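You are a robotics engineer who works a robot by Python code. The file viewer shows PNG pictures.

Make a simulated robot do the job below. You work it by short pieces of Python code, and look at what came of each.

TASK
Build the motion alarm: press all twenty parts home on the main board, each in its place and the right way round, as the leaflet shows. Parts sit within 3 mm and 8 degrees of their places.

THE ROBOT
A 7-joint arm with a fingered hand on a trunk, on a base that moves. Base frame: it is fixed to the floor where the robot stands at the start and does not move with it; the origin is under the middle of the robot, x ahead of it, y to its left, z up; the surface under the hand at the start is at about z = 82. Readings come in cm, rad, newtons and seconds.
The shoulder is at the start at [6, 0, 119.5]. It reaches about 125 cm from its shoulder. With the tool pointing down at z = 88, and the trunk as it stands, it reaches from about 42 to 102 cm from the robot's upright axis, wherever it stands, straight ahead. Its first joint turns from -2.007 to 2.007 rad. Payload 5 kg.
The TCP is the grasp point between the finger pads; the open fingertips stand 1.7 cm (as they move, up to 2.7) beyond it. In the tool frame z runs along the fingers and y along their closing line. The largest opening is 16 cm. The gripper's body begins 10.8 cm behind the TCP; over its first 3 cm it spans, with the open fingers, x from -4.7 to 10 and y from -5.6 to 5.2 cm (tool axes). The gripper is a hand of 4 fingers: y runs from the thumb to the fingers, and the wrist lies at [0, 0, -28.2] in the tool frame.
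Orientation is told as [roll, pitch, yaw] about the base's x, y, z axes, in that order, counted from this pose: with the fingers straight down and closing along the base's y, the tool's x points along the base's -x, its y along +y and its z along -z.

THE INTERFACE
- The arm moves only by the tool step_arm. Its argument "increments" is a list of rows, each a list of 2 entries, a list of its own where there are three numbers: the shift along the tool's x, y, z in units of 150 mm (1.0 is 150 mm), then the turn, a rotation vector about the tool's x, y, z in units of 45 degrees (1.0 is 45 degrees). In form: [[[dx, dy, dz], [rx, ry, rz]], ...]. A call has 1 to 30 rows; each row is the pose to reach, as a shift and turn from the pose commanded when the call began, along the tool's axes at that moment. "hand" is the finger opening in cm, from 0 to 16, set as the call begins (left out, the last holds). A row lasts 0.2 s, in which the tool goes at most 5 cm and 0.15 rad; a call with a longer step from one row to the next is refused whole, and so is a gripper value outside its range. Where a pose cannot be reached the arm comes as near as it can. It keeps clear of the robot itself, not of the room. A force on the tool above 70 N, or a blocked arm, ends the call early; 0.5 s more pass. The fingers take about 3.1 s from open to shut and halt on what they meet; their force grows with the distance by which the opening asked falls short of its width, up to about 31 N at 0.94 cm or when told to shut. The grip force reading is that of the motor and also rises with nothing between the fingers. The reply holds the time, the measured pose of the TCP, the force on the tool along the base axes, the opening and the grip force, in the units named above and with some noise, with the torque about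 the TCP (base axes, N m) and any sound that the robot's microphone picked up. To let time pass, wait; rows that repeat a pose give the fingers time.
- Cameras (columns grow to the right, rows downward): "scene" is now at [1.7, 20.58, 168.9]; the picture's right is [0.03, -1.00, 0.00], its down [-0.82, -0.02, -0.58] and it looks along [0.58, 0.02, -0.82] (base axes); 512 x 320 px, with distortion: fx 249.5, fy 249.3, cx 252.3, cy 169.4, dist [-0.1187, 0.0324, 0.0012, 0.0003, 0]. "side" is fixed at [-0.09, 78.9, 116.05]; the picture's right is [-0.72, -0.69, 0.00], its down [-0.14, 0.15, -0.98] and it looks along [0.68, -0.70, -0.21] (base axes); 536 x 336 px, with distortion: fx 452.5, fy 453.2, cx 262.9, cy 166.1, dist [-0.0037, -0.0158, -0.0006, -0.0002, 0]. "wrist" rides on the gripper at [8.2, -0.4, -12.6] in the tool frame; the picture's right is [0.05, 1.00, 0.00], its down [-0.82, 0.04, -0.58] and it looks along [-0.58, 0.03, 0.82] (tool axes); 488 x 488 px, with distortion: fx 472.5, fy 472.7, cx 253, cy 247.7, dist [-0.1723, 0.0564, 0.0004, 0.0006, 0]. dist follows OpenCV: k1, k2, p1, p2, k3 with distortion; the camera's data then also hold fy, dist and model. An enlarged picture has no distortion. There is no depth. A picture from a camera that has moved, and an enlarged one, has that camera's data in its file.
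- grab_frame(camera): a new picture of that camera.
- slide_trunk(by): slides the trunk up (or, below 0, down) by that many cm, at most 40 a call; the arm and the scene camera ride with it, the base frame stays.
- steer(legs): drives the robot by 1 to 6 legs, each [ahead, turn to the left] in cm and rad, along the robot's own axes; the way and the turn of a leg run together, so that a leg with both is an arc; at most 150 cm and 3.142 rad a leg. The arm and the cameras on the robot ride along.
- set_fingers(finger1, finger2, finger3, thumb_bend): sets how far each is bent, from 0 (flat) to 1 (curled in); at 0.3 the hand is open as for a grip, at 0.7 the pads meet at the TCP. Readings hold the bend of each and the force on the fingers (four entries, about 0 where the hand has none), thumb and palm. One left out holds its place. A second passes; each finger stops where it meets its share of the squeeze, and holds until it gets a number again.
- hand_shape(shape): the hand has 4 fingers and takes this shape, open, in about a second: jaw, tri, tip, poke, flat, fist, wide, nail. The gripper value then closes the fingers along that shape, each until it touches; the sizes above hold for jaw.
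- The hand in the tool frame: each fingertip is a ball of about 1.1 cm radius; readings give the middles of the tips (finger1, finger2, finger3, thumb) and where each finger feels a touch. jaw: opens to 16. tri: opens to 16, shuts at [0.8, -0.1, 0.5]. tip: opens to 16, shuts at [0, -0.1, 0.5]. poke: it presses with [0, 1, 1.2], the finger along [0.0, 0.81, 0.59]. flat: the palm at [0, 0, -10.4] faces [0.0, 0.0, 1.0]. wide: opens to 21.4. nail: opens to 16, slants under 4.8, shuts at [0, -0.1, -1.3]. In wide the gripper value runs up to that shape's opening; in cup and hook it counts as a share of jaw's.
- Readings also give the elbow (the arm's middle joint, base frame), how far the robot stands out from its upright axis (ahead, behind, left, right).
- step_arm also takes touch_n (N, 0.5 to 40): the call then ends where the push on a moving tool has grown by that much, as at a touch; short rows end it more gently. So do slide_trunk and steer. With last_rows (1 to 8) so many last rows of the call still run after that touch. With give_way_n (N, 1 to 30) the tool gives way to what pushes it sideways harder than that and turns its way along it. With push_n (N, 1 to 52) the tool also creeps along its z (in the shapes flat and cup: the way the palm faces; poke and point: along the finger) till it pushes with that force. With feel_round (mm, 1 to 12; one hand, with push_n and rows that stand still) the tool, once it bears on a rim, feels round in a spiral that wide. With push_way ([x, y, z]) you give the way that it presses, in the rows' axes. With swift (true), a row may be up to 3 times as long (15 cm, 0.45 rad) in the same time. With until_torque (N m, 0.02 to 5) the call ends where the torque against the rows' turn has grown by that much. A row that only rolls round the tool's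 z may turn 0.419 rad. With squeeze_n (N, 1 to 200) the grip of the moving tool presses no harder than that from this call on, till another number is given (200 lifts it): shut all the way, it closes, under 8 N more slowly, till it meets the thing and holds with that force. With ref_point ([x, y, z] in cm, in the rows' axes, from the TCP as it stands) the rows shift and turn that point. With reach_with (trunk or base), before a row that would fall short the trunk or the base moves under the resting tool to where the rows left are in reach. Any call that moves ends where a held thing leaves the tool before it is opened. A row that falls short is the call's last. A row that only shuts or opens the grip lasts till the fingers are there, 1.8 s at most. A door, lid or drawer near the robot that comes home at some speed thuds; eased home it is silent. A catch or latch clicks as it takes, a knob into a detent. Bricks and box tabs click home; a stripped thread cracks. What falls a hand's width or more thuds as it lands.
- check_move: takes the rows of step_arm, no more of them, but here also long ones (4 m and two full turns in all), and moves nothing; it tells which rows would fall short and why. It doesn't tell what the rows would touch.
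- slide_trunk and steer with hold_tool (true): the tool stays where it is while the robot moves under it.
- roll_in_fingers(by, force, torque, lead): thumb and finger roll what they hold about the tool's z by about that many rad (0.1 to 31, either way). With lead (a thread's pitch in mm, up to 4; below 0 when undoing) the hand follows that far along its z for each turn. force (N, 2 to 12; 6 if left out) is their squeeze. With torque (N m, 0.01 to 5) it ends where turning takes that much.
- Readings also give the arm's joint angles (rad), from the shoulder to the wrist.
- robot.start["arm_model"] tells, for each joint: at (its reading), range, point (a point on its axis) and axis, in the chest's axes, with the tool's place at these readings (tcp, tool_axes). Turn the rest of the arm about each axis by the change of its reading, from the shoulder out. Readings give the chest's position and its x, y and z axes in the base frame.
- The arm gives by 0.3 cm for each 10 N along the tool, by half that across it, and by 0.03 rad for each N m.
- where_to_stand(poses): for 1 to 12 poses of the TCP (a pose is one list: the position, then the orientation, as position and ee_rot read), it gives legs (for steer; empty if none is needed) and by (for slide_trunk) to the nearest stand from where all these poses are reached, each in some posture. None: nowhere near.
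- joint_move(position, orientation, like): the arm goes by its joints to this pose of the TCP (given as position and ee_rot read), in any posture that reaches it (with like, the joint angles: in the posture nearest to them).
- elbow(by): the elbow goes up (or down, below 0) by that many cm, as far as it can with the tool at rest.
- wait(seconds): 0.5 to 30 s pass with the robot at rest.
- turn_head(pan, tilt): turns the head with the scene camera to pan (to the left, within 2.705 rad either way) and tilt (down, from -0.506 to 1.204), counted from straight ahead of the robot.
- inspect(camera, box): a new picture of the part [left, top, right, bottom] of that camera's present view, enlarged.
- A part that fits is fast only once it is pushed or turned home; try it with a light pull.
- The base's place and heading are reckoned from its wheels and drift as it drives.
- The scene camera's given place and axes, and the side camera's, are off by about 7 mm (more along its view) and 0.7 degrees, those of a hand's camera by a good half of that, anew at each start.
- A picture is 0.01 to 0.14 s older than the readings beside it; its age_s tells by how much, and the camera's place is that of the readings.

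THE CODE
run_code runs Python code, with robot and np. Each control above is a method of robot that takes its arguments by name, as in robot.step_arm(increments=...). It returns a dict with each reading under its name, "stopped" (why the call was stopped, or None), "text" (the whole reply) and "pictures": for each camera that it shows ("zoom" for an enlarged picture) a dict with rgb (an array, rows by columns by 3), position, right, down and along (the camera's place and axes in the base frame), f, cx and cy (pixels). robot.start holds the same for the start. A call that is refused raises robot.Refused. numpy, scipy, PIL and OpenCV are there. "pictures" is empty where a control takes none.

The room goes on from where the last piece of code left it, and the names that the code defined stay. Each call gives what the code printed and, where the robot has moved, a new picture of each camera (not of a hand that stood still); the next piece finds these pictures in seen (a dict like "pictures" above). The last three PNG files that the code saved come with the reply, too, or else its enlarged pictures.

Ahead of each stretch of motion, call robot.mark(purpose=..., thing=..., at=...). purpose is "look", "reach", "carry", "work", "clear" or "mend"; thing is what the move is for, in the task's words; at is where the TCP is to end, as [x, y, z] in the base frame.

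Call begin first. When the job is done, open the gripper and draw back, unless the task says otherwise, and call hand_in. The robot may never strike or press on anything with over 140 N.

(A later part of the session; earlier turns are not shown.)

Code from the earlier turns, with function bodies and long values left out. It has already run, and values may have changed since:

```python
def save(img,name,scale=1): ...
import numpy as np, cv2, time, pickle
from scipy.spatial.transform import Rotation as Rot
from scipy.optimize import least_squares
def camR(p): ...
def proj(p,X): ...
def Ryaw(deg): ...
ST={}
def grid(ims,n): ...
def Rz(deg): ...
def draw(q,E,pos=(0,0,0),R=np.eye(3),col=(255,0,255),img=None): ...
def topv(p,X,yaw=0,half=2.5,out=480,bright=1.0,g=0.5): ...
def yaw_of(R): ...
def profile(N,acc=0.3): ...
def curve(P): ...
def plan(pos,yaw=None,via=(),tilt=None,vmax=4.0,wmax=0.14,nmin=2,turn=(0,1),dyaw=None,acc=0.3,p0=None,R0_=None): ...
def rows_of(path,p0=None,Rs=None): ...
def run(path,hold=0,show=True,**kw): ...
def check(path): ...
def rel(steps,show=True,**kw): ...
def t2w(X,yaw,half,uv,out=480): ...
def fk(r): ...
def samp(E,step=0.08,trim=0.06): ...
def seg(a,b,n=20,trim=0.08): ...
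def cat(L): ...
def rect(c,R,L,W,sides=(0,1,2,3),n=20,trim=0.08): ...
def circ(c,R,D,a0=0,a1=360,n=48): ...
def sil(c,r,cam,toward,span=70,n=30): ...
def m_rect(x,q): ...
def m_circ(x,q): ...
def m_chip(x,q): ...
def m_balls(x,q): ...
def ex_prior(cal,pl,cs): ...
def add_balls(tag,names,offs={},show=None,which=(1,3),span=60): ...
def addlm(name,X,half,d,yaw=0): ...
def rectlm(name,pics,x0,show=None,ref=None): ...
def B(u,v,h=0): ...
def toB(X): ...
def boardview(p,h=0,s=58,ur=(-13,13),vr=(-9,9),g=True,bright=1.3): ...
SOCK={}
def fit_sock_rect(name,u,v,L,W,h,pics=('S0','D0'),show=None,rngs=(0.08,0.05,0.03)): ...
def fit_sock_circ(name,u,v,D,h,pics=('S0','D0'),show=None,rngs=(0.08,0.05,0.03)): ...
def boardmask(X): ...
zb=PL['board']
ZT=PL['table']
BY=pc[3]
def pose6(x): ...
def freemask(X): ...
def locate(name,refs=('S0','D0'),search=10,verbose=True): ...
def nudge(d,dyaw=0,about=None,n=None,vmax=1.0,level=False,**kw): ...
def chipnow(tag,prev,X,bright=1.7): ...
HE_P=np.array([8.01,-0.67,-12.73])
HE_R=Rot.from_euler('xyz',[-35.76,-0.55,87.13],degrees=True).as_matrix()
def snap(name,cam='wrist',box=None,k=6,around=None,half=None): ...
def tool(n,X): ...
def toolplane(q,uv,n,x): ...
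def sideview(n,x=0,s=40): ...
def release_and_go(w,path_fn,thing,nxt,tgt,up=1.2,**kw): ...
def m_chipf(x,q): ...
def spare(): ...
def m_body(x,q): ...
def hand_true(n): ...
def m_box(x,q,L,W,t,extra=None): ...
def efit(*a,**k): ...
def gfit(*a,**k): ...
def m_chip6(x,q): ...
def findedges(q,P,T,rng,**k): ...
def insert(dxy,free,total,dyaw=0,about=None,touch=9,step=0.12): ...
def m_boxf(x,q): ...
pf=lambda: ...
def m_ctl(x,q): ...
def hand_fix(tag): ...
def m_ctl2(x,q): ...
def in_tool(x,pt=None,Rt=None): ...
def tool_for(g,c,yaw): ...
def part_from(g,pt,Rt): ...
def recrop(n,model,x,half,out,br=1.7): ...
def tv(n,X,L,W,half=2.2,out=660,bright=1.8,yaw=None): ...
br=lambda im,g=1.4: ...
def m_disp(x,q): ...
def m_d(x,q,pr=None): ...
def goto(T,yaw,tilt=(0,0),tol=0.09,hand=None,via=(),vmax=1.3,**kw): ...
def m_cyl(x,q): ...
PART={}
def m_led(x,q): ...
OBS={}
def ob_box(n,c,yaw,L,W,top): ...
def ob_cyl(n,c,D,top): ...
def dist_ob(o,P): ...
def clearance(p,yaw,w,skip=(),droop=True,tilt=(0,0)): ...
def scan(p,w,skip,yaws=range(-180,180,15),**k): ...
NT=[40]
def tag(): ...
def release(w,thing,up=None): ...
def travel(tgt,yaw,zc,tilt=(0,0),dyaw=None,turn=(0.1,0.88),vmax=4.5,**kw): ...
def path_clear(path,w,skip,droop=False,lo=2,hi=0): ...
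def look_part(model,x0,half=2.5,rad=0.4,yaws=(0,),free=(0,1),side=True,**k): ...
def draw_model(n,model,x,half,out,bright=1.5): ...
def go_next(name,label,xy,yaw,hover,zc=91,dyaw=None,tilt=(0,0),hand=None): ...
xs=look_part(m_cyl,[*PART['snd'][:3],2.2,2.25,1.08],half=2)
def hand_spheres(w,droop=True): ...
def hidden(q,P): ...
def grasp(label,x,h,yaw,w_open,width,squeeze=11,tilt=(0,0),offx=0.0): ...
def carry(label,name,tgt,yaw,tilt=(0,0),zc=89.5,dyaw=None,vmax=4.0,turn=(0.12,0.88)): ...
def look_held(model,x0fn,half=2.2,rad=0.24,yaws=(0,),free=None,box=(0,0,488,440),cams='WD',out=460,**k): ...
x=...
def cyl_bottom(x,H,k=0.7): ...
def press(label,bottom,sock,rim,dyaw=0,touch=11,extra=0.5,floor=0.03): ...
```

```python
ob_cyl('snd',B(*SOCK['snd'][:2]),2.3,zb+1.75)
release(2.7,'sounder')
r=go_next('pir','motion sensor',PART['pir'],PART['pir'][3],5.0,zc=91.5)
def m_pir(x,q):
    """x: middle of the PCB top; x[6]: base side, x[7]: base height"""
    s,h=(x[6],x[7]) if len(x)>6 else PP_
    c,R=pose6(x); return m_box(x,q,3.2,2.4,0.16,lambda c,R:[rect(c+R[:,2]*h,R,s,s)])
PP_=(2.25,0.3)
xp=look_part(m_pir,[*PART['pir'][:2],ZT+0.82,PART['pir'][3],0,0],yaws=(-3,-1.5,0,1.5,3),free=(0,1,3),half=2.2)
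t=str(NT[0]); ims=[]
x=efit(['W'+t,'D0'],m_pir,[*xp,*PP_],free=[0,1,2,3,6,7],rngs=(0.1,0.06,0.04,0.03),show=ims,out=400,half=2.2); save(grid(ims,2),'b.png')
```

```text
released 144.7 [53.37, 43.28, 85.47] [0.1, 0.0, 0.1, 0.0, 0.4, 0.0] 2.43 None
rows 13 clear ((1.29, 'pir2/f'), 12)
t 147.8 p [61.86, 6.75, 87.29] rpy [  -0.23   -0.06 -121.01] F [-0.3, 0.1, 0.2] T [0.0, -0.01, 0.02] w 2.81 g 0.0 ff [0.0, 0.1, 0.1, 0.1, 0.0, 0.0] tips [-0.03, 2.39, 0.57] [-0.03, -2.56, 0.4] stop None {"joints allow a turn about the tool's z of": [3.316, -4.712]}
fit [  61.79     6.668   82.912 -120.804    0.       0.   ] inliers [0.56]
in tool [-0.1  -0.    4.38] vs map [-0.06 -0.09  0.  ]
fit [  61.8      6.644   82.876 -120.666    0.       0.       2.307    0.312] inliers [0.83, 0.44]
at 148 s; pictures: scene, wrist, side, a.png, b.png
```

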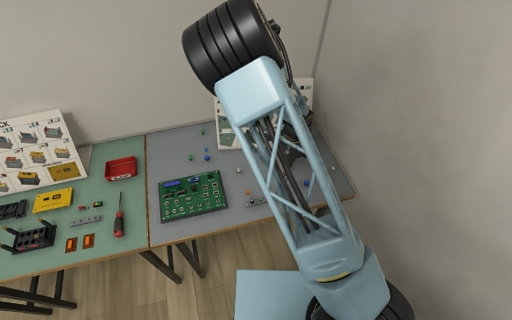

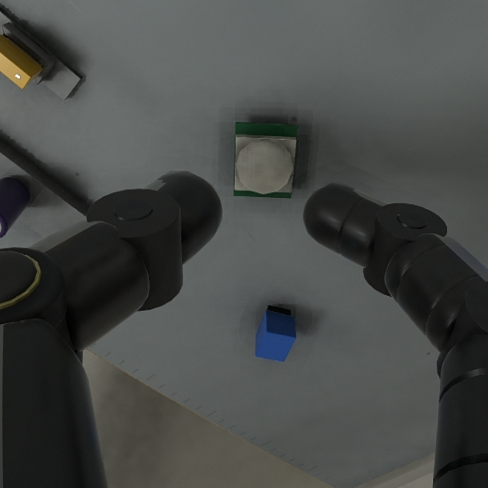

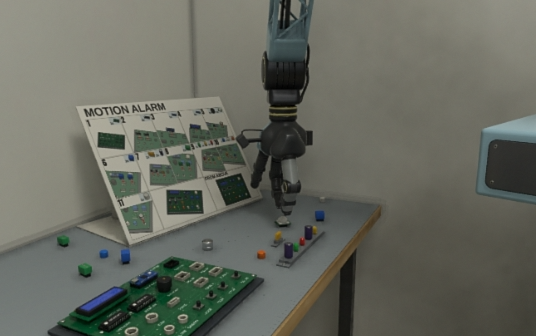

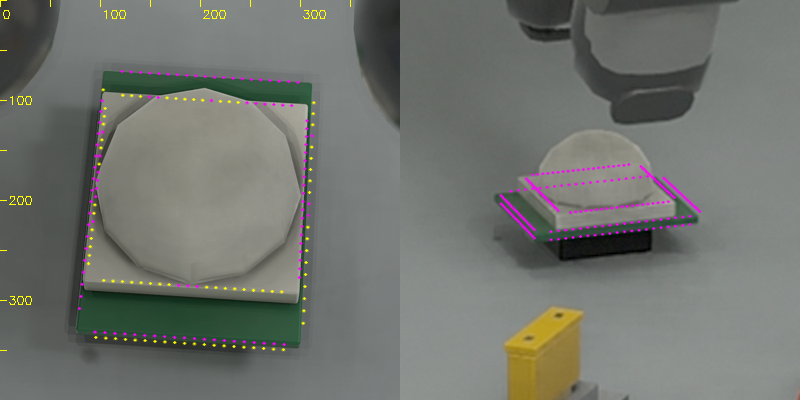

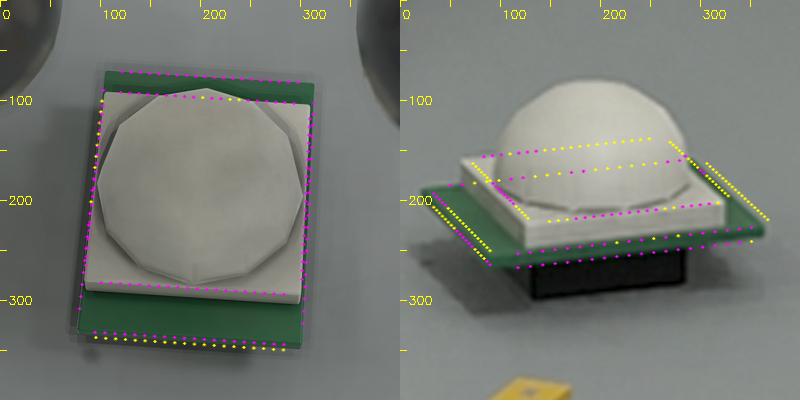

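```python
PP_=(2.3,0.31); xp=x[:6].copy(); xp[2]=ZT+0.8
if grasp('motion sensor',xp,1.86,xp[3],3.4,2.4,squeeze=11):
    G=in_tool(xp); G=(G[0],Ryaw(0).T@np.eye(3)); print(G[0])
    tgt,yw,tl=tool_for(G,B(*SOCK['pir'][:2],0.57+0.8+0.7),BY)
    r=carry('motion sensor','pir',tgt,yw,zc=89.5)
    if not r['stopped']: x=look_held(m_pir,lambda pt,Rt:part_from(G,pt,Rt),yaws=(-2,0,2),half=2.4); print(x[3]-BY)
```

```text
t 149.5 p [61.93, 6.52, 84.09] rpy [   0.4    -0.29 -120.95] F [0.8, 0.0, 0.1] T [0.02, -0.01, -0.04] w 3.54 g 0.1 ff [0.0, 0.0, 0.0, 0.0, 0.0, 0.0] tips [-0.06, 2.72, 0.6] [0.02, -3.02, 0.33] stop None {"joints allow a turn about the tool's z of": [3.316, -4.712]}
at [ 0.1  -0.11  0.14] [0.0, 0.0, 0.0, 0.0, 0.0, 0.0] None
t 151.2 p [61.92, 6.52, 84.11] rpy [   0.4    -0.29 -120.95] F [-0.5, -0.1, 0.5] T [0.02, 0.0, 0.02] w 1.77 g 10.9 ff [0.0, 8.5, 0.0, 0.0, 8.8, 0.0] tips [0.04, 1.76, 0.63] [0.05, -2.09, 0.43] stop None {'mean force': [0.01, -0.12, 0.42], 'touch': [None, [0.09, 1.07, 0.74], None, [0.19, -1.11, 0.71]], "joints allow a turn about the tool's z of": [3.316, -4.712]}
[ 0.05037456 -0.17522774  1.21639078]
rows 12 clear ((1.23, 's_relR/t'), 11)
t 154.2 p [59.7, 37.75, 87.06] rpy [  0.     0.23 -73.11] F [0.7, 0.4, -0.6] T [0.01, 0.03, -0.02] w 1.71 g 5.1 ff [0.0, 4.3, 0.0, 0.0, 4.3, 0.1] tips [0.04, 1.76, 0.63] [0.05, -2.09, 0.43] stop None {'touch': [None, [0.12, 1.16, 0.8], None, [0.06, -1.13, 0.73]], "joints allow a turn about the tool's z of": [3.665, -4.189]}
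located W46 307 rms 0.0078 span [ 8.2 12.1] [ 0.0556 -0.1718 -0.1299  0.0028  0.0006  0.0023]
fit [ 59.473  38.178  85.876 -74.199   0.364   0.81 ] inliers [0.49, 0.35]
tag 46 in board [8.713 6.56  2.19 ] in tool [ 0.21 -0.15  1.17] tcp err [-0.02  0.26 -0.02]
-1.0508182406098996
at 154 s; pictures: scene, wrist, side, a.png
```

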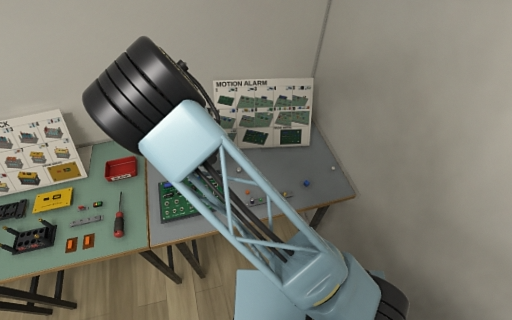

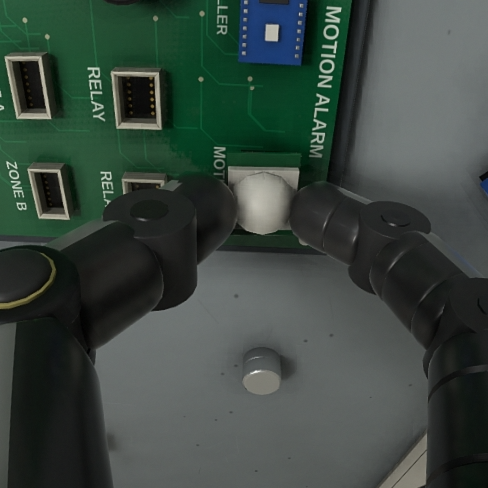

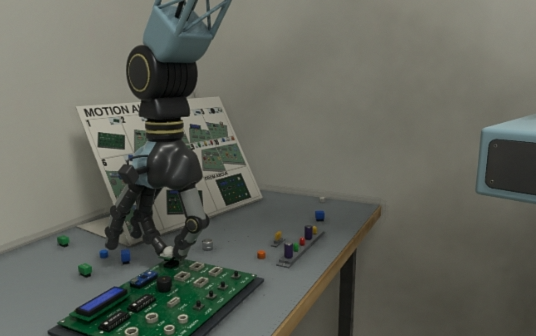

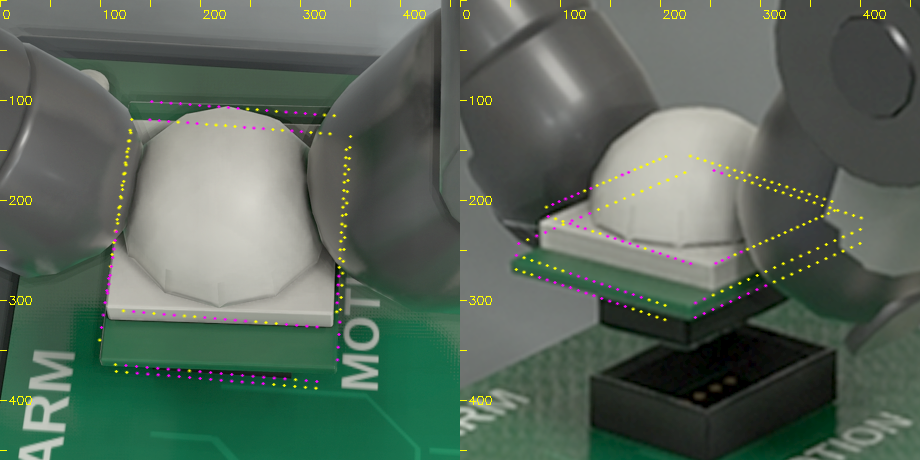

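```python
def corners(t,model,x,half,out,pts):
    """pts: list of (model point, wrist px or None, side px or None) in the last shown crops"""
    qa=recrop('W'+t,model,x,half,out); qb=recrop('D'+t,model,x,half,out)
    def res(y):
        c,R=pose6(y); o=[]
        for m,a,b in pts:
            X=c+R@np.array(m,float)
            if a is not None: o.append(proj(qa,X)-a)
            if b is not None: o.append(proj(qb,X)-b)
        return np.concatenate(o+[y[4:6]*0.5])
    r=least_squares(res,np.array(x[:6],float)); print('corner fit',toB(r.x[:3]).round(3),(r.x[3]-BY+90)%180-90,r.x[4:].round(1),'rms px',np.sqrt(np.mean(r.fun**2)).round(1)); return r.x
y=corners('46',m_pir,x,2.4,460,[((-1.6,1.2,0),(100,364),(52,258)),((-1.6,-1.2,0),(336,372),(228,305)),((-1.15,1.15,0.31),(108,303),(80,220)),((-1.15,-1.15,0.31),(333,310),(256,263))])
ims=[]
y=efit(['W46','D46'],m_pir,y,rngs=(0.04,0.03,0.02),show=ims,out=460,half=2.4,bright=1.6); print(toB(y[:3]),y[3]-BY)
save(grid(ims,2),'a.png')
```

```text
corner fit [8.834 6.576 2.07 ] 0.2543769837813272 [-2.7  3.1] rms px 2.2
fit [ 59.542  38.075  85.782 -72.714  -2.534   1.677] inliers [0.51, 0.34]
[8.8316673  6.5952415  2.09523043] 0.4339373690236954
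at 154 s; pictures: a.png
```

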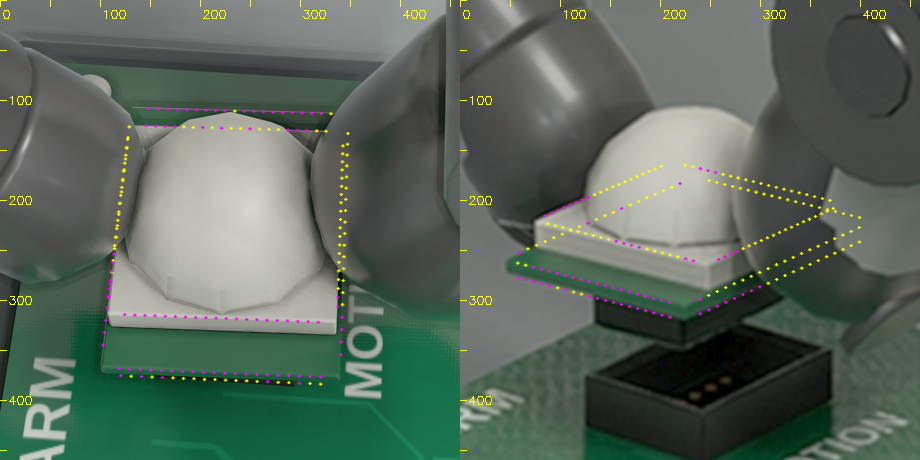

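```python
def box_bottom(x,H,k=1.0):
    y=np.array(x[:6],float); y[4:6]*=k; c,R=pose6(y); return c-R[:,2]*H
r=press('motion sensor',box_bottom(y,0.8),SOCK['pir'][:2],0.57,dyaw=BY-y[3],touch=11,extra=0.6)
x2=look_held(m_pir,lambda pt,Rt:[*B(*SOCK['pir'][:2],0.83),BY,0,0],half=2.4,out=400,rad=0.18); print(x2[3]-BY)
```

```text
shift [ 0.16 -0.34] free 0.58 to seat 1.27
t 157.6 p [59.85, 37.46, 85.75] rpy [  0.06   0.4  -73.17] F [-1.3, -0.1, 3.8] T [0.05, -0.03, 0.0] w 1.84 g 11.5 ff [0.0, 9.6, 0.0, 0.0, 10.4, 0.0] tips [0.01, 1.72, 0.47] [0.05, -2.09, 0.43] stop stopped in row 14: the force on the tool changed by as much as was asked; the commanded pose now lies on the row's line, as far along as the tool got {'touch': [None, [0.05, 0.96, 0.73], None, [0.04, -1.23, 0.55]], "joints allow a turn about the tool's z of": [3.491, -4.189], 'heard': 'snap', 'stopped in row 14': "the force on the tool changed by as much as was asked; the commanded pose now lies on the row's line, as far along as the tool got"}
sank 1.31 heard snap
located W47 222 rms 0.0089 span [ 7.9 11.5] [ 0.0359 -0.1535 -0.0953  0.0024  0.0021  0.0019]
fit [ 59.659  37.745  84.537 -72.72   -0.039   0.158] inliers [0.48, 0.38]
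tag 47 in board [9.181 6.612 0.851] in tool [ 0.1  -0.16  1.18] tcp err [-0.01  0.22 -0.03]
0.4283034651970894
at 158 s; pictures: scene, wrist, side, a.png
```

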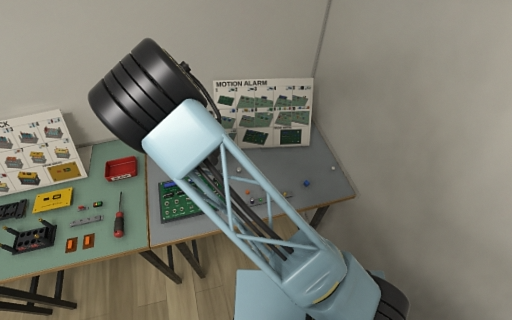

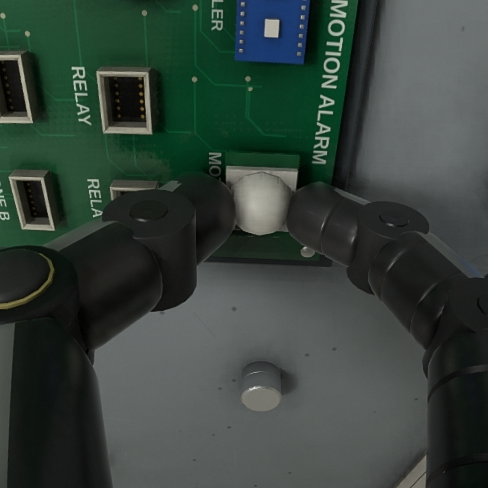

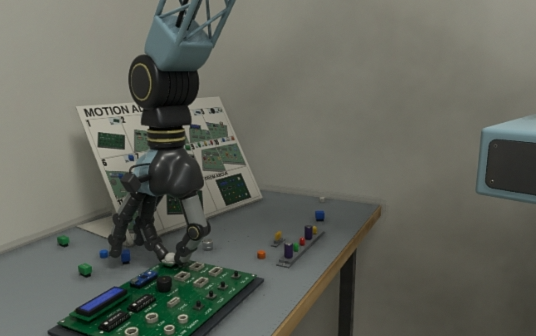

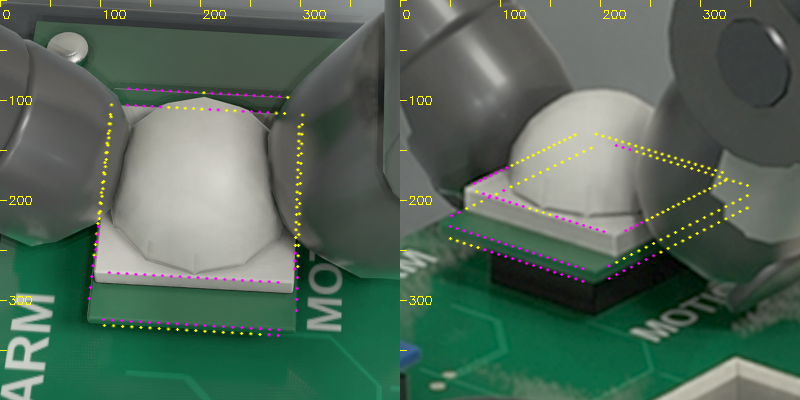

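```python
ob_box('pir',B(*SOCK['pir'][:2]),BY,3.2,2.4,zb+0.86); ob_cyl('pir2',B(*SOCK['pir'][:2]),2.1,zb+1.9); ob_box('pir3',B(*SOCK['pir'][:2]),BY,2.3,2.3,zb+1.17)
def opts(name,L,W,h,socks,hs=None,w_extra=(0.9,0.35)):
    x=PART[name]; nm=lambda y:(y+200)%360-200
    print(name,'pick',[(round(nm(x[3]+90*k)),'W' if k%2==0 else 'L',clearance([*x[:2],ZT+h],x[3]+90*k,(W if k%2==0 else L)+w_extra[0],[name,'fusestand'])) for k in range(4)])
    for s in socks: print('  place',s,[(round(nm(BY+90*k)),'W' if k%2==0 else 'L',clearance(B(*SOCK[s][:2],hs or h),BY+90*k,(W if k%2==0 else L)+w_extra[1],[name,'s_'+s])) for k in range(4)])
opts('relB',1.9,1.55,2.3,['relL','relR']); opts('relA',1.9,1.55,2.3,[])
ob_box('tmp',B(*SOCK['relL'][:2]),BY,1.9,1.55,zb+2.15); opts('relA',1.9,1.55,2.3,['relR'])
ob_box('tmp',B(*SOCK['relR'][:2]),BY,1.9,1.55,zb+2.15); opts('relA',1.9,1.55,2.3,['relL']); OBS.pop('tmp');
```

```text
relB pick [(-28, 'W', (0.64, 'tA/s')), (62, 'L', (-1.12, 'ctrl/s')), (152, 'W', (-0.05, 'mat/s')), (-118, 'L', (-1.12, 'leaflet/s'))]
  place relL [(-73, 'W', (0.11, 's_zA/t')), (17, 'L', (-0.87, 'disp2/s')), (107, 'W', (0.44, 's_zA/f')), (-163, 'L', (-0.41, 'snd/t'))]
  place relR [(-73, 'W', (-0.03, 'pir2/f')), (17, 'L', (-0.05, 'ctrl/s')), (107, 'W', (-0.22, 'pir3/t')), (-163, 'L', (-0.16, 's_relL/t'))]
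relA pick [(46, 'W', (-1.12, 'yellow/s')), (136, 'L', (5.7, 'rack/t')), (-134, 'W', (2.14, 'white/s')), (-44, 'L', (5.87, 'rack/f'))]
relA pick [(46, 'W', (-1.12, 'yellow/s')), (136, 'L', (5.7, 'rack/t')), (-134, 'W', (2.14, 'white/s')), (-44, 'L', (5.87, 'rack/f'))]
  place relR [(-73, 'W', (-0.03, 'pir2/f')), (17, 'L', (-0.58, 'tmp/f')), (107, 'W', (-0.22, 'pir3/t')), (-163, 'L', (-0.63, 'tmp/t'))]
relA pick [(46, 'W', (-1.12, 'yellow/s')), (136, 'L', (5.7, 'rack/t')), (-134, 'W', (2.14, 'white/s')), (-44, 'L', (5.87, 'rack/f'))]
  place relL [(-73, 'W', (0.11, 's_zA/t')), (17, 'L', (-0.87, 'disp2/s')), (107, 'W', (0.44, 's_zA/f')), (-163, 'L', (-0.58, 'tmp/f'))]
at 158 s; pictures: none, as the robot has not moved
```

```python
release(2.7,'motion sensor')
r=go_next('relB','relay',PART['relB'],PART['relB'][3],5.0,zc=90)
RL=(1.9,1.55,1.46)
def m_rel(x,q): return m_box(x,q,*RL)
xr=look_part(m_rel,[*PART['relB'][:2],ZT+2.1,PART['relB'][3],0,0],yaws=(-4,-2,0,2,4),free=(0,1,3),half=1.9)
t=str(NT[0])
x=efit(['W'+t,'W0','D0'],m_boxf,[*xr,*RL],free=[0,1,2,3,6,7,8],rngs=(0.1,0.06,0.04,0.03))
```

```text
released 159.3 [59.76, 37.43, 85.61] [0.0, 0.1, 0.0, 0.1, 0.0, 0.0] 2.74 None
rows 10 clear ((2.19, 'pir2/t'), 3)
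t 161.8 p [69.79, 40.55, 87.08] rpy [ -0.17   0.29 -28.07] F [-0.1, -0.2, -0.4] T [0.02, -0.02, 0.02] w 2.78 g 0.0 ff [0.1, 0.1, 0.1, 0.1, 0.1, 0.0] tips [-0.11, 2.39, 0.6] [0.03, -2.59, 0.46] stop None {"joints allow a turn about the tool's z of": [4.189, -3.142]}
fit [ 69.725  40.325  84.192 -27.8     0.      0.   ] inliers [0.77]
in tool [-0.06 -0.22  2.89] vs map [ 0.07 -0.2   0.  ]
fit [ 69.747  40.311  84.118 -27.982   0.      0.      1.885   1.546   1.455] inliers [1.0, 0.24, 0.62]
at 162 s; pictures: scene, wrist, side, a.png
```

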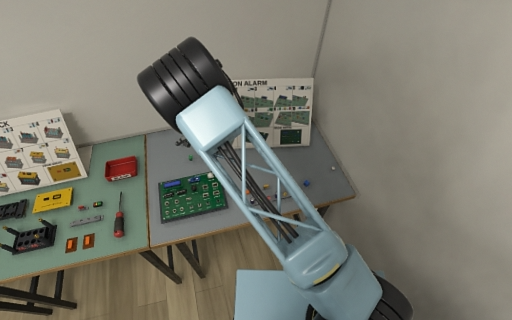

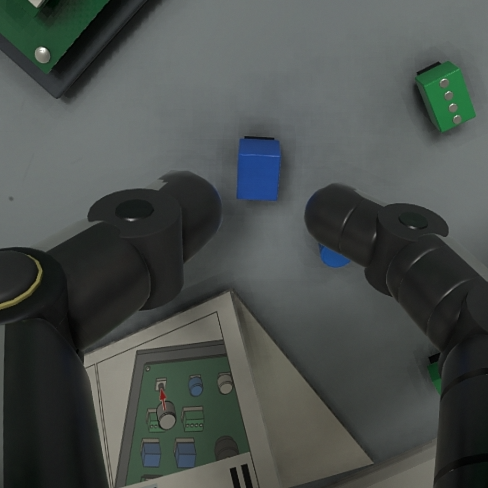

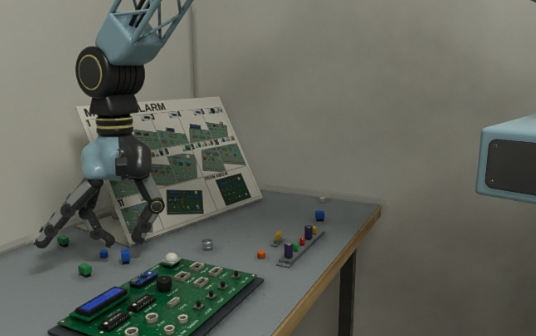

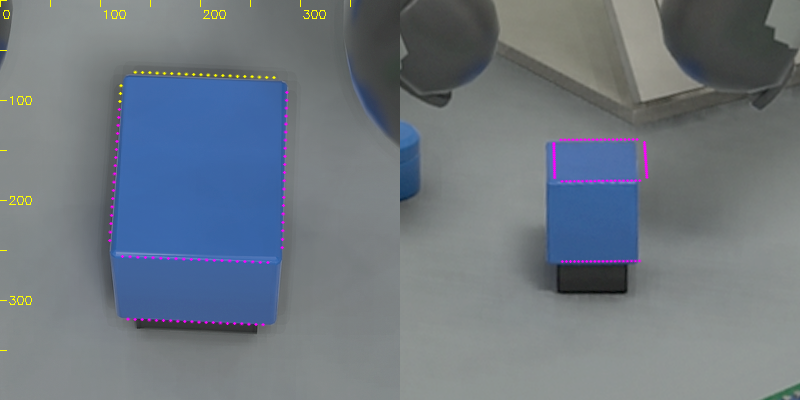

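```python
RL=(1.88,1.54,1.46)
def pick_box(label,name,model,xp,H,h,yaw,w_open,width,sock,rim,place_yaw,squeeze=11,offx=0,zc=89.5,half=2.0,dyaw=None,tilt=(0,0)):
    if not grasp(label,xp,h,yaw,w_open,width,squeeze=squeeze,offx=offx,tilt=tilt): print('no grip'); return None,None
    G=in_tool(xp); k=round((yaw-xp[3])/90); Rp=Rz(yaw_of(ST['R'])-90*k); G=(G[0]*[1,0,1]+[0,-0.08,0],ST['R'].T@Rp)
    tgt,yw,tl=tool_for(G,B(*sock,rim+H+0.7),place_yaw-90*k)
    r=carry(label,name,tgt,yw,zc=zc,dyaw=dyaw,tilt=tilt)
    if r['stopped']: return None,G
    x=look_held(model,lambda pt,Rt:part_from(G,pt,Rt),yaws=(-4,-2,0,2,4),half=half); print('yaw off',(x[3]-BY+45)%90-45,'want',sock)
    return x,G
y,G=pick_box('relay','relB',m_rel,xr,2.1,2.33,xr[3],2.6,1.55,SOCK['relR'][:2],0.57,BY,offx=0.1)
```

```text
t 163.6 p [69.65, 40.35, 84.64] rpy [  0.11  -0.11 -27.67] F [0.8, 0.3, -0.2] T [0.01, 0.01, -0.05] w 2.78 g 0.0 ff [0.0, 0.0, 0.0, 0.2, 0.0, 0.0] tips [-0.11, 2.39, 0.6] [0.03, -2.59, 0.46] stop None {"joints allow a turn about the tool's z of": [4.189, -3.142]}
at [-0.18  0.05  0.22] [0.0, 0.0, 0.0, 0.2, 0.0, 0.0] None
t 165.1 p [69.66, 40.35, 84.64] rpy [  0.11  -0.11 -27.67] F [0.3, -0.3, 0.3] T [0.0, -0.01, 0.0] w 1.37 g 10.9 ff [0.0, 8.7, 0.1, 0.0, 8.6, 0.0] tips [-0.06, 1.6, 0.48] [-0.03, -1.73, 0.29] stop None {'mean force': [0.11, -0.02, 0.26], 'touch': [None, [-0.04, 0.91, 0.54], None, [-0.04, -0.7, 0.43]], "joints allow a turn about the tool's z of": [4.189, -3.142]}
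rows 10 clear ((1.03, 'pir2/f'), 9)
t 167.6 p [55.86, 35.69, 87.61] rpy [ -0.23   0.06 -73.22] F [-0.1, 0.9, 0.1] T [-0.01, -0.01, 0.02] w 1.37 g 11.2 ff [0.1, 8.7, 0.0, 0.1, 8.8, 0.0] tips [-0.06, 1.6, 0.48] [-0.03, -1.73, 0.29] stop None {'touch': [None, [0.02, 0.9, 0.5], None, [0.01, -0.76, 0.33]], "joints allow a turn about the tool's z of": [3.665, -4.189]}
located W49 513 rms 0.0071 span [ 8.1 16.1] [ 0.0152 -0.1878  0.0071  0.0011  0.0011 -0.0002]
fit [ 55.828  35.846  87.135 -73.36   -3.3    -0.121] inliers [0.68, 0.53]
tag 49 in board [9.888 2.394 3.448] in tool [-0.01 -0.01  0.35] tcp err [-0.03  0.16 -0.12]
yaw off -0.21186910754023813 want [10.18180976  2.22834349]
at 168 s; pictures: scene, wrist, side, a.png
```

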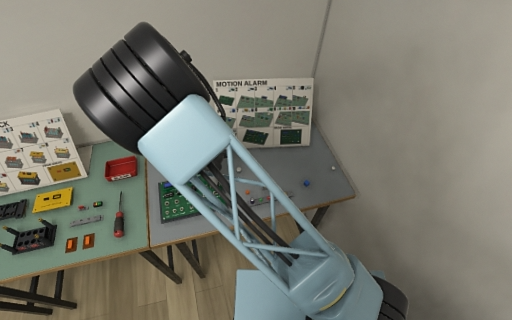

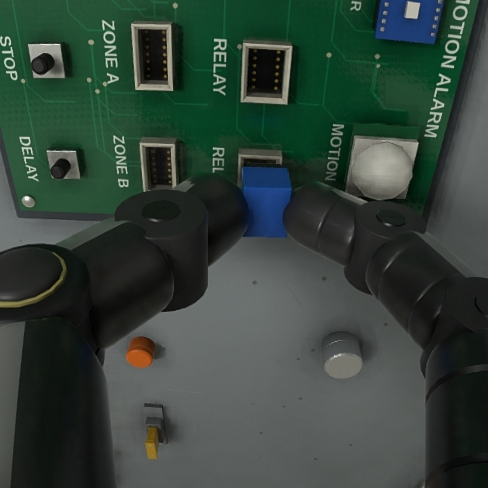

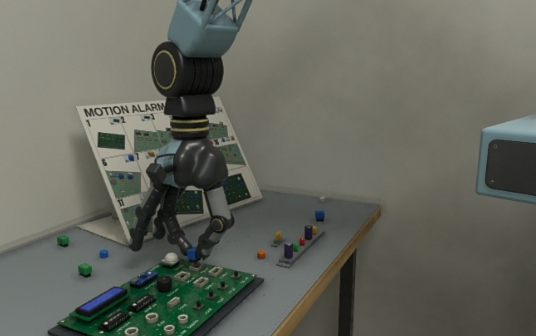

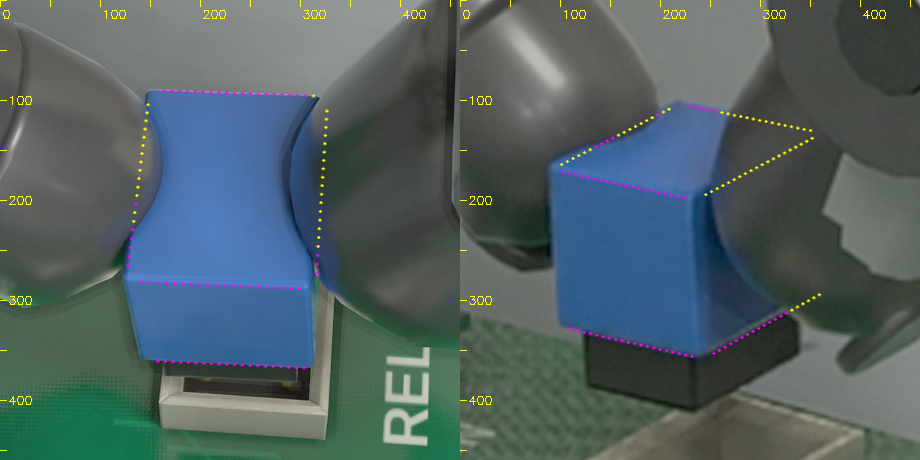

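```python
def goto(T,yaw,tilt=(0,0),hand=None,via=(),vmax=1.3,**kw):
    if hand is not None: kw['hand']=hand
    return run(plan(T,yaw,tilt=tilt,via=via,vmax=vmax,nmin=3),hold=1,**kw)
def press(label,c,Rp,H,sock,rim,dyaw=0,touch=11,extra=0.5,floor=0.03,level=0.8,step=0.12):
    """c: top middle of the part, Rp: its axes, H: its height. Levels it, centres its foot, then goes straight down."""
    ax=Rp[:,2]; bottom=np.asarray(c)-ax*H; rv=np.cross(ax,[0,0,1.]); rv*=level
    d=B(*sock)-bottom; hb=bottom[2]-zb; d[2]=0; free=max(0.25,hb-rim-0.15); total=hb-floor+extra
    print('shift',d[:2].round(2),'level',np.degrees(rv[:2]).round(1),'free',round(free,2),'to seat',round(hb-floor,2))
    p0=ST['p']; Rs=ST['R']; path=[]; zs=[free*0.3,free*0.65,free]; gs=[0.6,1,1]
    while zs[-1]<total-1e-6: zs.append(min(total,zs[-1]+step)); gs.append(1)
    for z,g in zip(zs,gs):
        Q=Rz(dyaw*g)@Rot.from_rotvec(rv*g).as_matrix(); path.append((bottom+Q@(p0-bottom)+d*g-[0,0,z],Q@Rs))
    robot.mark(purpose='work',thing=label,at=(path[-1][0]+[0,0,extra]).tolist())
    r=run(path,touch_n=touch); print('sank',round(p0[2]-ST['p'][2],2),'heard',r.get('heard'))
    return r
def press_box(label,y,H,sock,rim,**k):
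    c,R=pose6(y); return press(label,c,R,H,sock,rim,dyaw=-((y[3]-BY+45)%90-45),**k)
def press_cyl(label,x,H,sock,rim,k=0.8,**kw):
    return press(label,x[:3],Rot.from_euler('xy',np.array(x[6:8])*k,degrees=True).as_matrix(),H,sock,rim,**kw)
r=press_box('relay',y,2.1,SOCK['relR'][:2],0.57)
x2=look_held(m_rel,lambda pt,Rt:[*B(*SOCK['relR'][:2],2.13),BY,0,0],half=2.0,out=340,rad=0.18); print(x2[3]-BY)
```

```text
shift [ 0.04 -0.29] level [ 0.8 -2.5] free 0.63 to seat 1.32
t 170.4 p [55.7, 35.27, 86.44] rpy [  2.46  -0.29 -73.22] F [-0.6, -0.5, 2.5] T [0.04, 0.02, 0.0] w 1.43 g 11.2 ff [0.1, 9.8, 0.0, 0.0, 10.7, 0.1] tips [-0.06, 1.6, 0.48] [-0.03, -1.73, 0.29] stop stopped in row 11: the force on the tool changed by as much as was asked; the commanded pose now lies on the row's line, as far along as the tool got {'touch': [None, [-0.01, 0.76, 0.45], None, [0.0, -0.7, 0.32]], "joints allow a turn about the tool's z of": [3.665, -4.363], 'stopped in row 11': "the force on the tool changed by as much as was asked; the commanded pose now lies on the row's line, as far along as the tool got"}
sank 1.17 heard None
located W50 433 rms 0.0075 span [ 7.5 16.1] [ 0.1289 -0.0506 -0.1718  0.003   0.0004 -0.0002]
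fit [ 55.808  35.38   86.027 -74.641  -2.885   0.239] inliers [0.51, 0.22]
tag 50 in board [10.329  2.24   2.34 ] in tool [-0.11 -0.01  0.5 ] tcp err [0.06 0.21 0.09]
-1.4924998623835535
at 170 s; pictures: scene, wrist, side, a.png
```

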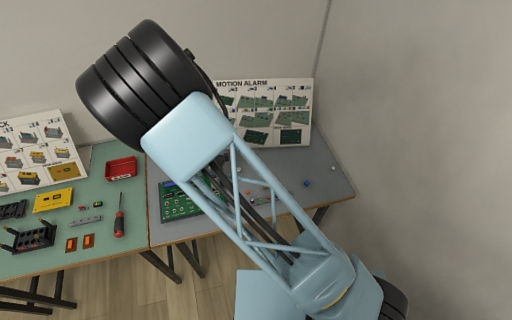

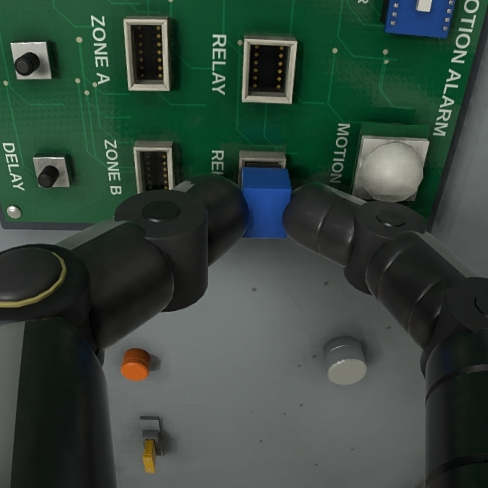

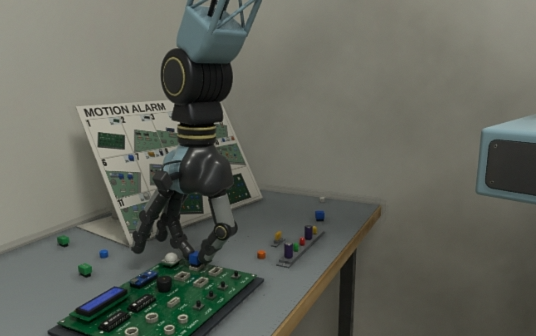

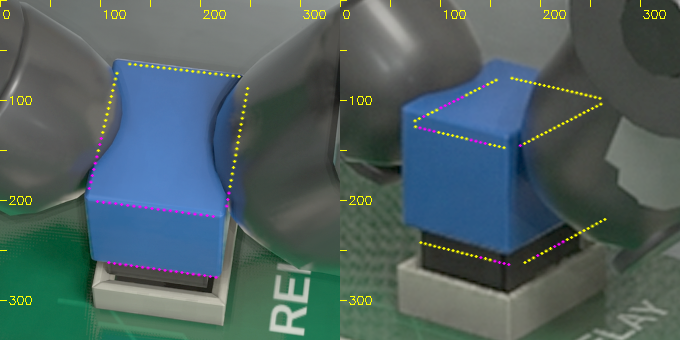

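```python
ims=[]
y=gfit(['W50','D50'],m_rel,[*B(10.2,2.23,2.55),BY,0,0],axes=(0,1,2),rad=0.18,yaws=(-2,0,2),show=ims,out=520,half=2.0,bright=1.6)
print(toB(y[:3]),y[3]-BY,'foot',toB(box_bottom(y,2.1))); save(grid(ims,2),'a.png')
```

```text
fit [ 55.782  35.489  86.239 -73.975  -1.031  -0.163] inliers [0.72, 0.57]
[10.21677949  2.24679563  2.55290119] -0.8263950625899668 foot [10.22220518  2.20893745  0.45324948]
at 170 s; pictures: a.png
```

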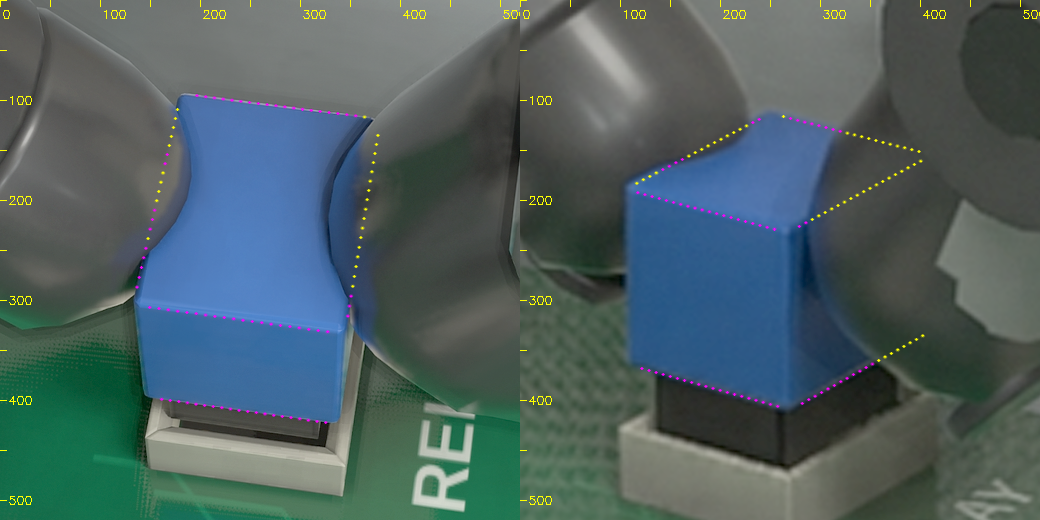

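```python
foot=box_bottom(y,2.1); d=(B(*SOCK['relR'][:2])-foot)*1.4; d[2]=0; p0=ST['p']; Q=Rz(BY-y[3])
path=[(foot+Q@(p0-foot)+d-[0,0,z],Q@ST['R']) for z in (-0.03,0.05,0.17,0.29,0.41,0.53,0.65,0.77,0.89)]
robot.mark(purpose='work',thing='relay',at=(p0+d-[0,0,0.43]).tolist())
r=run(path,touch_n=13)
x2=look_held(m_rel,lambda pt,Rt:[*(y[:3]+ST['p']-p0),BY,0,0],half=2.0,out=340,rad=0.24); print(x2[3]-BY)
```

```text
t 173.1 p [55.74, 35.43, 86.08] rpy [  2.35  -0.17 -72.36] F [-2.4, -1.1, 3.3] T [-0.02, 0.05, -0.01] w 1.44 g 11.3 ff [0.0, 8.7, 0.1, 0.0, 11.5, 0.0] tips [-0.06, 1.6, 0.48] [-0.08, -1.76, 0.31] stop stopped in row 9: the force on the tool changed by as much as was asked; the commanded pose now lies on the row's line, as far along as the tool got {'touch': [None, [-0.01, 0.71, 0.45], None, [-0.02, -0.75, 0.37]], "joints allow a turn about the tool's z of": [3.665, -4.189], 'heard': 'snap', 'stopped in row 9': "the force on the tool changed by as much as was asked; the commanded pose now lies on the row's line, as far along as the tool got"}
located W51 394 rms 0.0074 span [ 7.7 15.8] [ 0.025  -0.0658 -0.0343  0.0018  0.0012  0.002 ]
fit [ 55.708  35.504  85.774 -72.583   0.699   0.387] inliers [0.54, 0.38]
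tag 51 in board [10.181  2.181  2.088] in tool [-0.02 -0.06  0.28] tcp err [ 0.01  0.11 -0.02]
0.5657938258258213
at 173 s; pictures: scene, wrist, side, a.png
```

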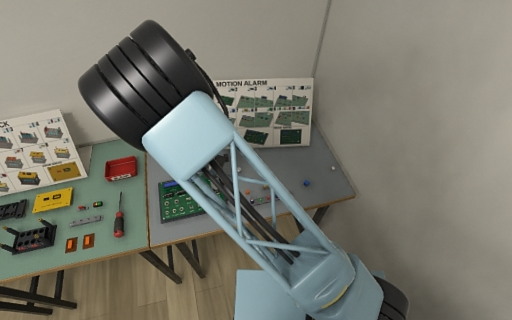

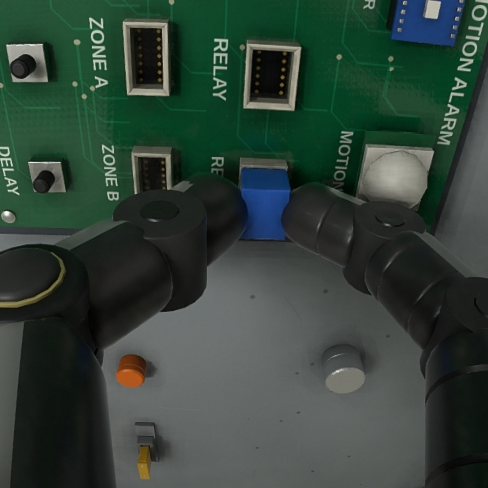

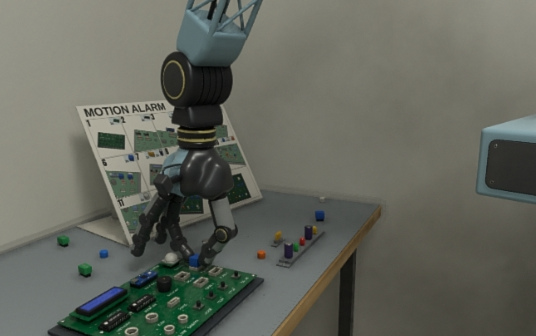

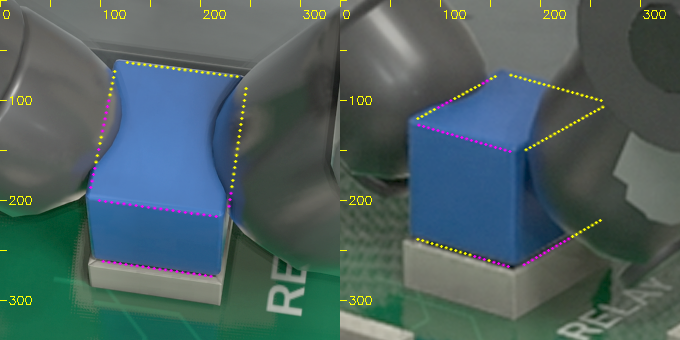

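```python
ob_box('relB',B(*SOCK['relR'][:2]),BY,1.9,1.55,zb+2.13)
release(2.0,'relay')
r=go_next('relA','second relay',PART['relA'],PART['relA'][3]-180,5.0,zc=91.5)
xr=look_part(m_rel,[*PART['relA'][:2],ZT+2.08,PART['relA'][3]-180,0,0],yaws=(-4,-2,0,2,4),free=(0,1,3),half=1.9)
```

```text
released 174.8 [55.77, 35.42, 85.99] [0.0, 0.0, 0.1, 0.1, 0.4, 0.0] 2.02 None
rows 14 clear ((4.27, 'white/s'), 13)
t 177.9 p [58.03, -1.7, 86.94] rpy [   0.      0.4  -133.61] F [-0.3, 0.4, -0.3] T [0.02, 0.01, 0.01] w 1.99 g 0.1 ff [0.0, 0.0, 0.0, 0.0, 0.0, 0.1] tips [0.04, 1.93, 0.55] [0.02, -2.35, 0.38] stop None {"joints allow a turn about the tool's z of": [3.316, -4.712]}
fit [  57.935   -1.843   84.172 -134.641    0.       0.   ] inliers [0.97]
in tool [-0.19  0.03  2.77] vs map [-0.03 -0.17  0.  ]
at 178 s; pictures: scene, wrist, side, a.png
```

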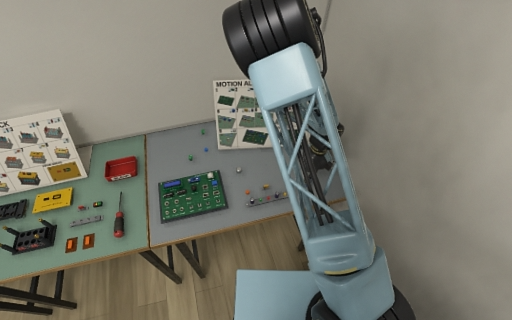

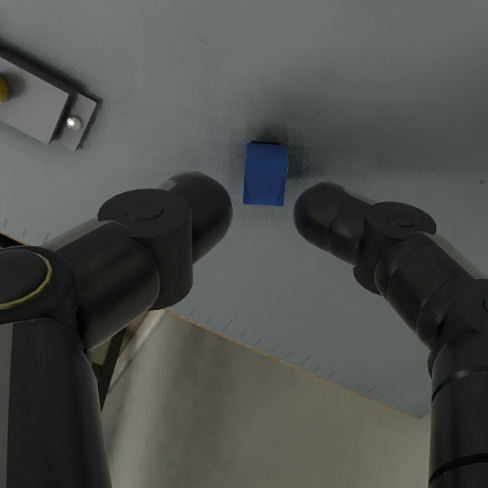

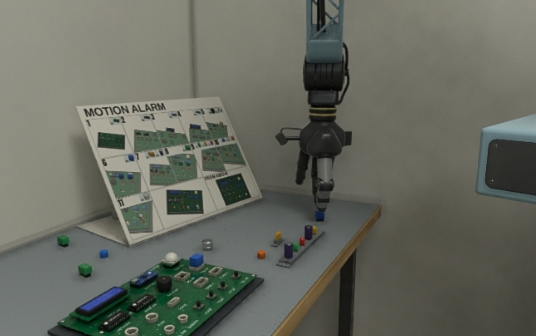

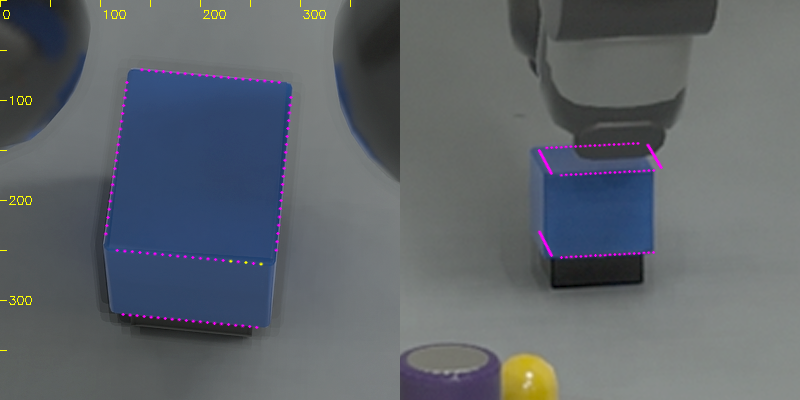

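```python
y,G=pick_box('second relay','relA',m_rel,xr,2.08,2.33,xr[3],2.6,1.55,SOCK['relL'][:2],0.57,BY,tilt=(-2.7,0),zc=90.5)
```

```text
at [ 0.07  0.01 -0.04] [0.0, 0.0, 0.0, 0.0, 0.0, 0.1] None
t 180.4 p [58.02, -1.84, 84.39] rpy [   2.41   -0.11 -134.82] F [1.3, -1.4, -0.1] T [0.0, -0.02, -0.02] w 1.24 g 11.3 ff [0.0, 9.5, 0.1, 0.0, 9.6, 0.0] tips [-0.04, 1.54, 0.65] [0.0, -1.8, 0.35] stop None {'mean force': [0.08, 0.15, 0.28], 'touch': [None, [0.03, 0.65, 0.47], None, [-0.02, -0.81, 0.4]], "joints allow a turn about the tool's z of": [3.316, -4.887]}
rows 15 clear ((1.3, 's_zA/t'), 14)
t 184.1 p [54.54, 39.4, 87.19] rpy [  2.75  -0.17 -73.11] F [-0.8, 0.9, -0.9] T [0.0, -0.04, -0.01] w 1.24 g 11.3 ff [0.1, 9.5, 0.1, 0.0, 9.6, 0.0] tips [-0.04, 1.54, 0.65] [0.0, -1.8, 0.35] stop None {'touch': [None, [-0.01, 0.73, 0.57], None, [-0.04, -0.83, 0.38]], "joints allow a turn about the tool's z of": [3.491, -4.363]}
located W53 638 rms 0.0065 span [11.  15.9] [ 0.1216 -0.1421 -0.0988  0.0006 -0.0007  0.0022]
fit [ 54.488  39.683  87.059 -73.702  -1.859  -0.862] inliers [0.77, 0.59]
tag 53 in board [5.828 2.225 3.372] in tool [ 0.1  -0.08  0.12] tcp err [ 0.05  0.21 -0.  ]
yaw off -0.5539335331475144 want [6.18980118 2.23040583]
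at 184 s; pictures: scene, wrist, side, a.png
```

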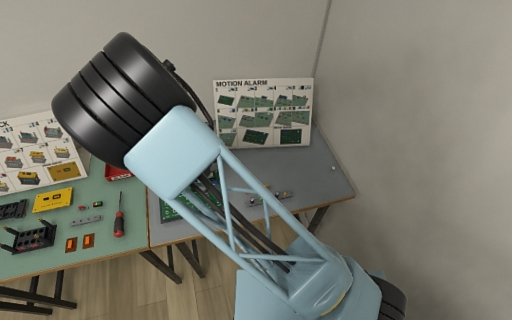

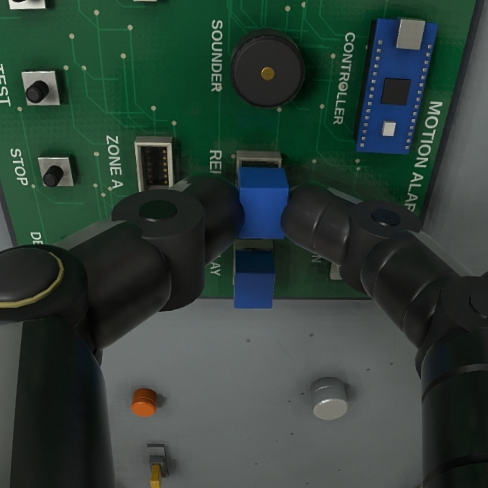

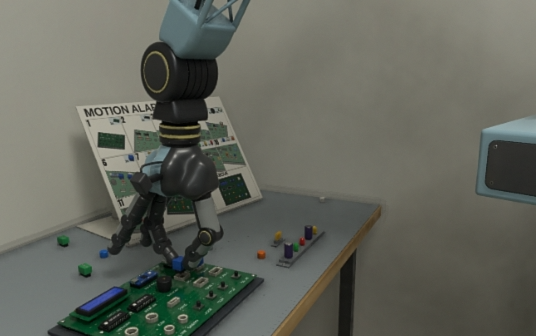

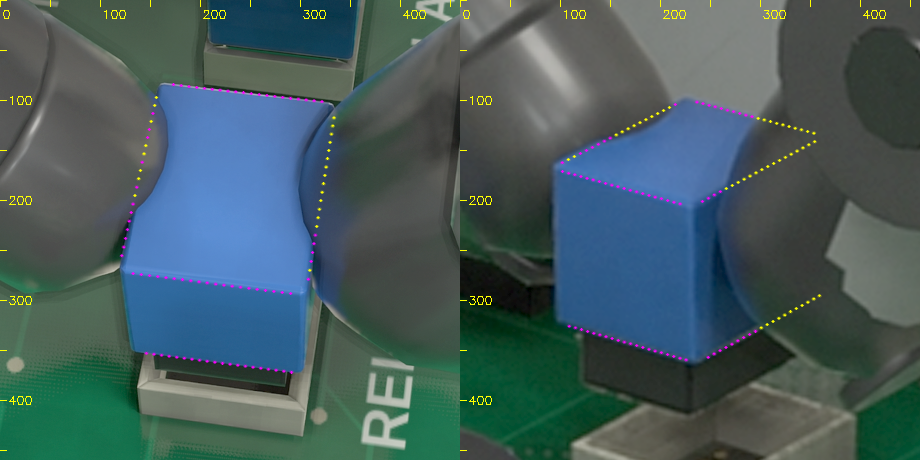

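```python
r=press_box('second relay',y,2.1,SOCK['relL'][:2],0.57,touch=14,extra=0.6)
hh=2.1 if r.get('heard') else 2.5
x2=look_held(m_rel,lambda pt,Rt:[*B(*SOCK['relL'][:2],hh),BY,0,0],half=2.0,out=340,rad=0.18); print(x2[3]-BY)
```

```text
shift [ 0.17 -0.3 ] level [ 1.1 -1.2] free 0.55 to seat 1.24
t 187.8 p [54.69, 39.02, 85.78] rpy [  4.35   0.63 -72.54] F [-3.1, 0.1, 2.8] T [-0.04, 0.04, -0.01] w 1.29 g 10.4 ff [0.0, 9.7, 0.0, 0.1, 11.9, 0.0] tips [-0.04, 1.54, 0.65] [-0.05, -1.83, 0.28] stop stopped in row 14: the force on the tool changed by as much as was asked; the commanded pose now lies on the row's line, as far along as the tool got {'touch': [None, [0.01, 0.69, 0.55], None, [0.03, -0.81, 0.43]], "joints allow a turn about the tool's z of": [3.665, -4.363], 'heard': 'snap', 'stopped in row 14': "the force on the tool changed by as much as was asked; the commanded pose now lies on the row's line, as far along as the tool got"}
sank 1.41 heard snap
located W54 522 rms 0.0065 span [10.8 15.1] [ 0.0804 -0.1318 -0.2061  0.      0.001  -0.0012]
fit [ 54.567  39.349  85.825 -73.988  -1.618  -0.621] inliers [0.79, 0.48]
tag 54 in board [6.17  2.203 2.139] in tool [ 0.12 -0.1   0.05] tcp err [0.   0.24 0.1 ]
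-0.8398374022724227
at 188 s; pictures: scene, wrist, side, a.png
```

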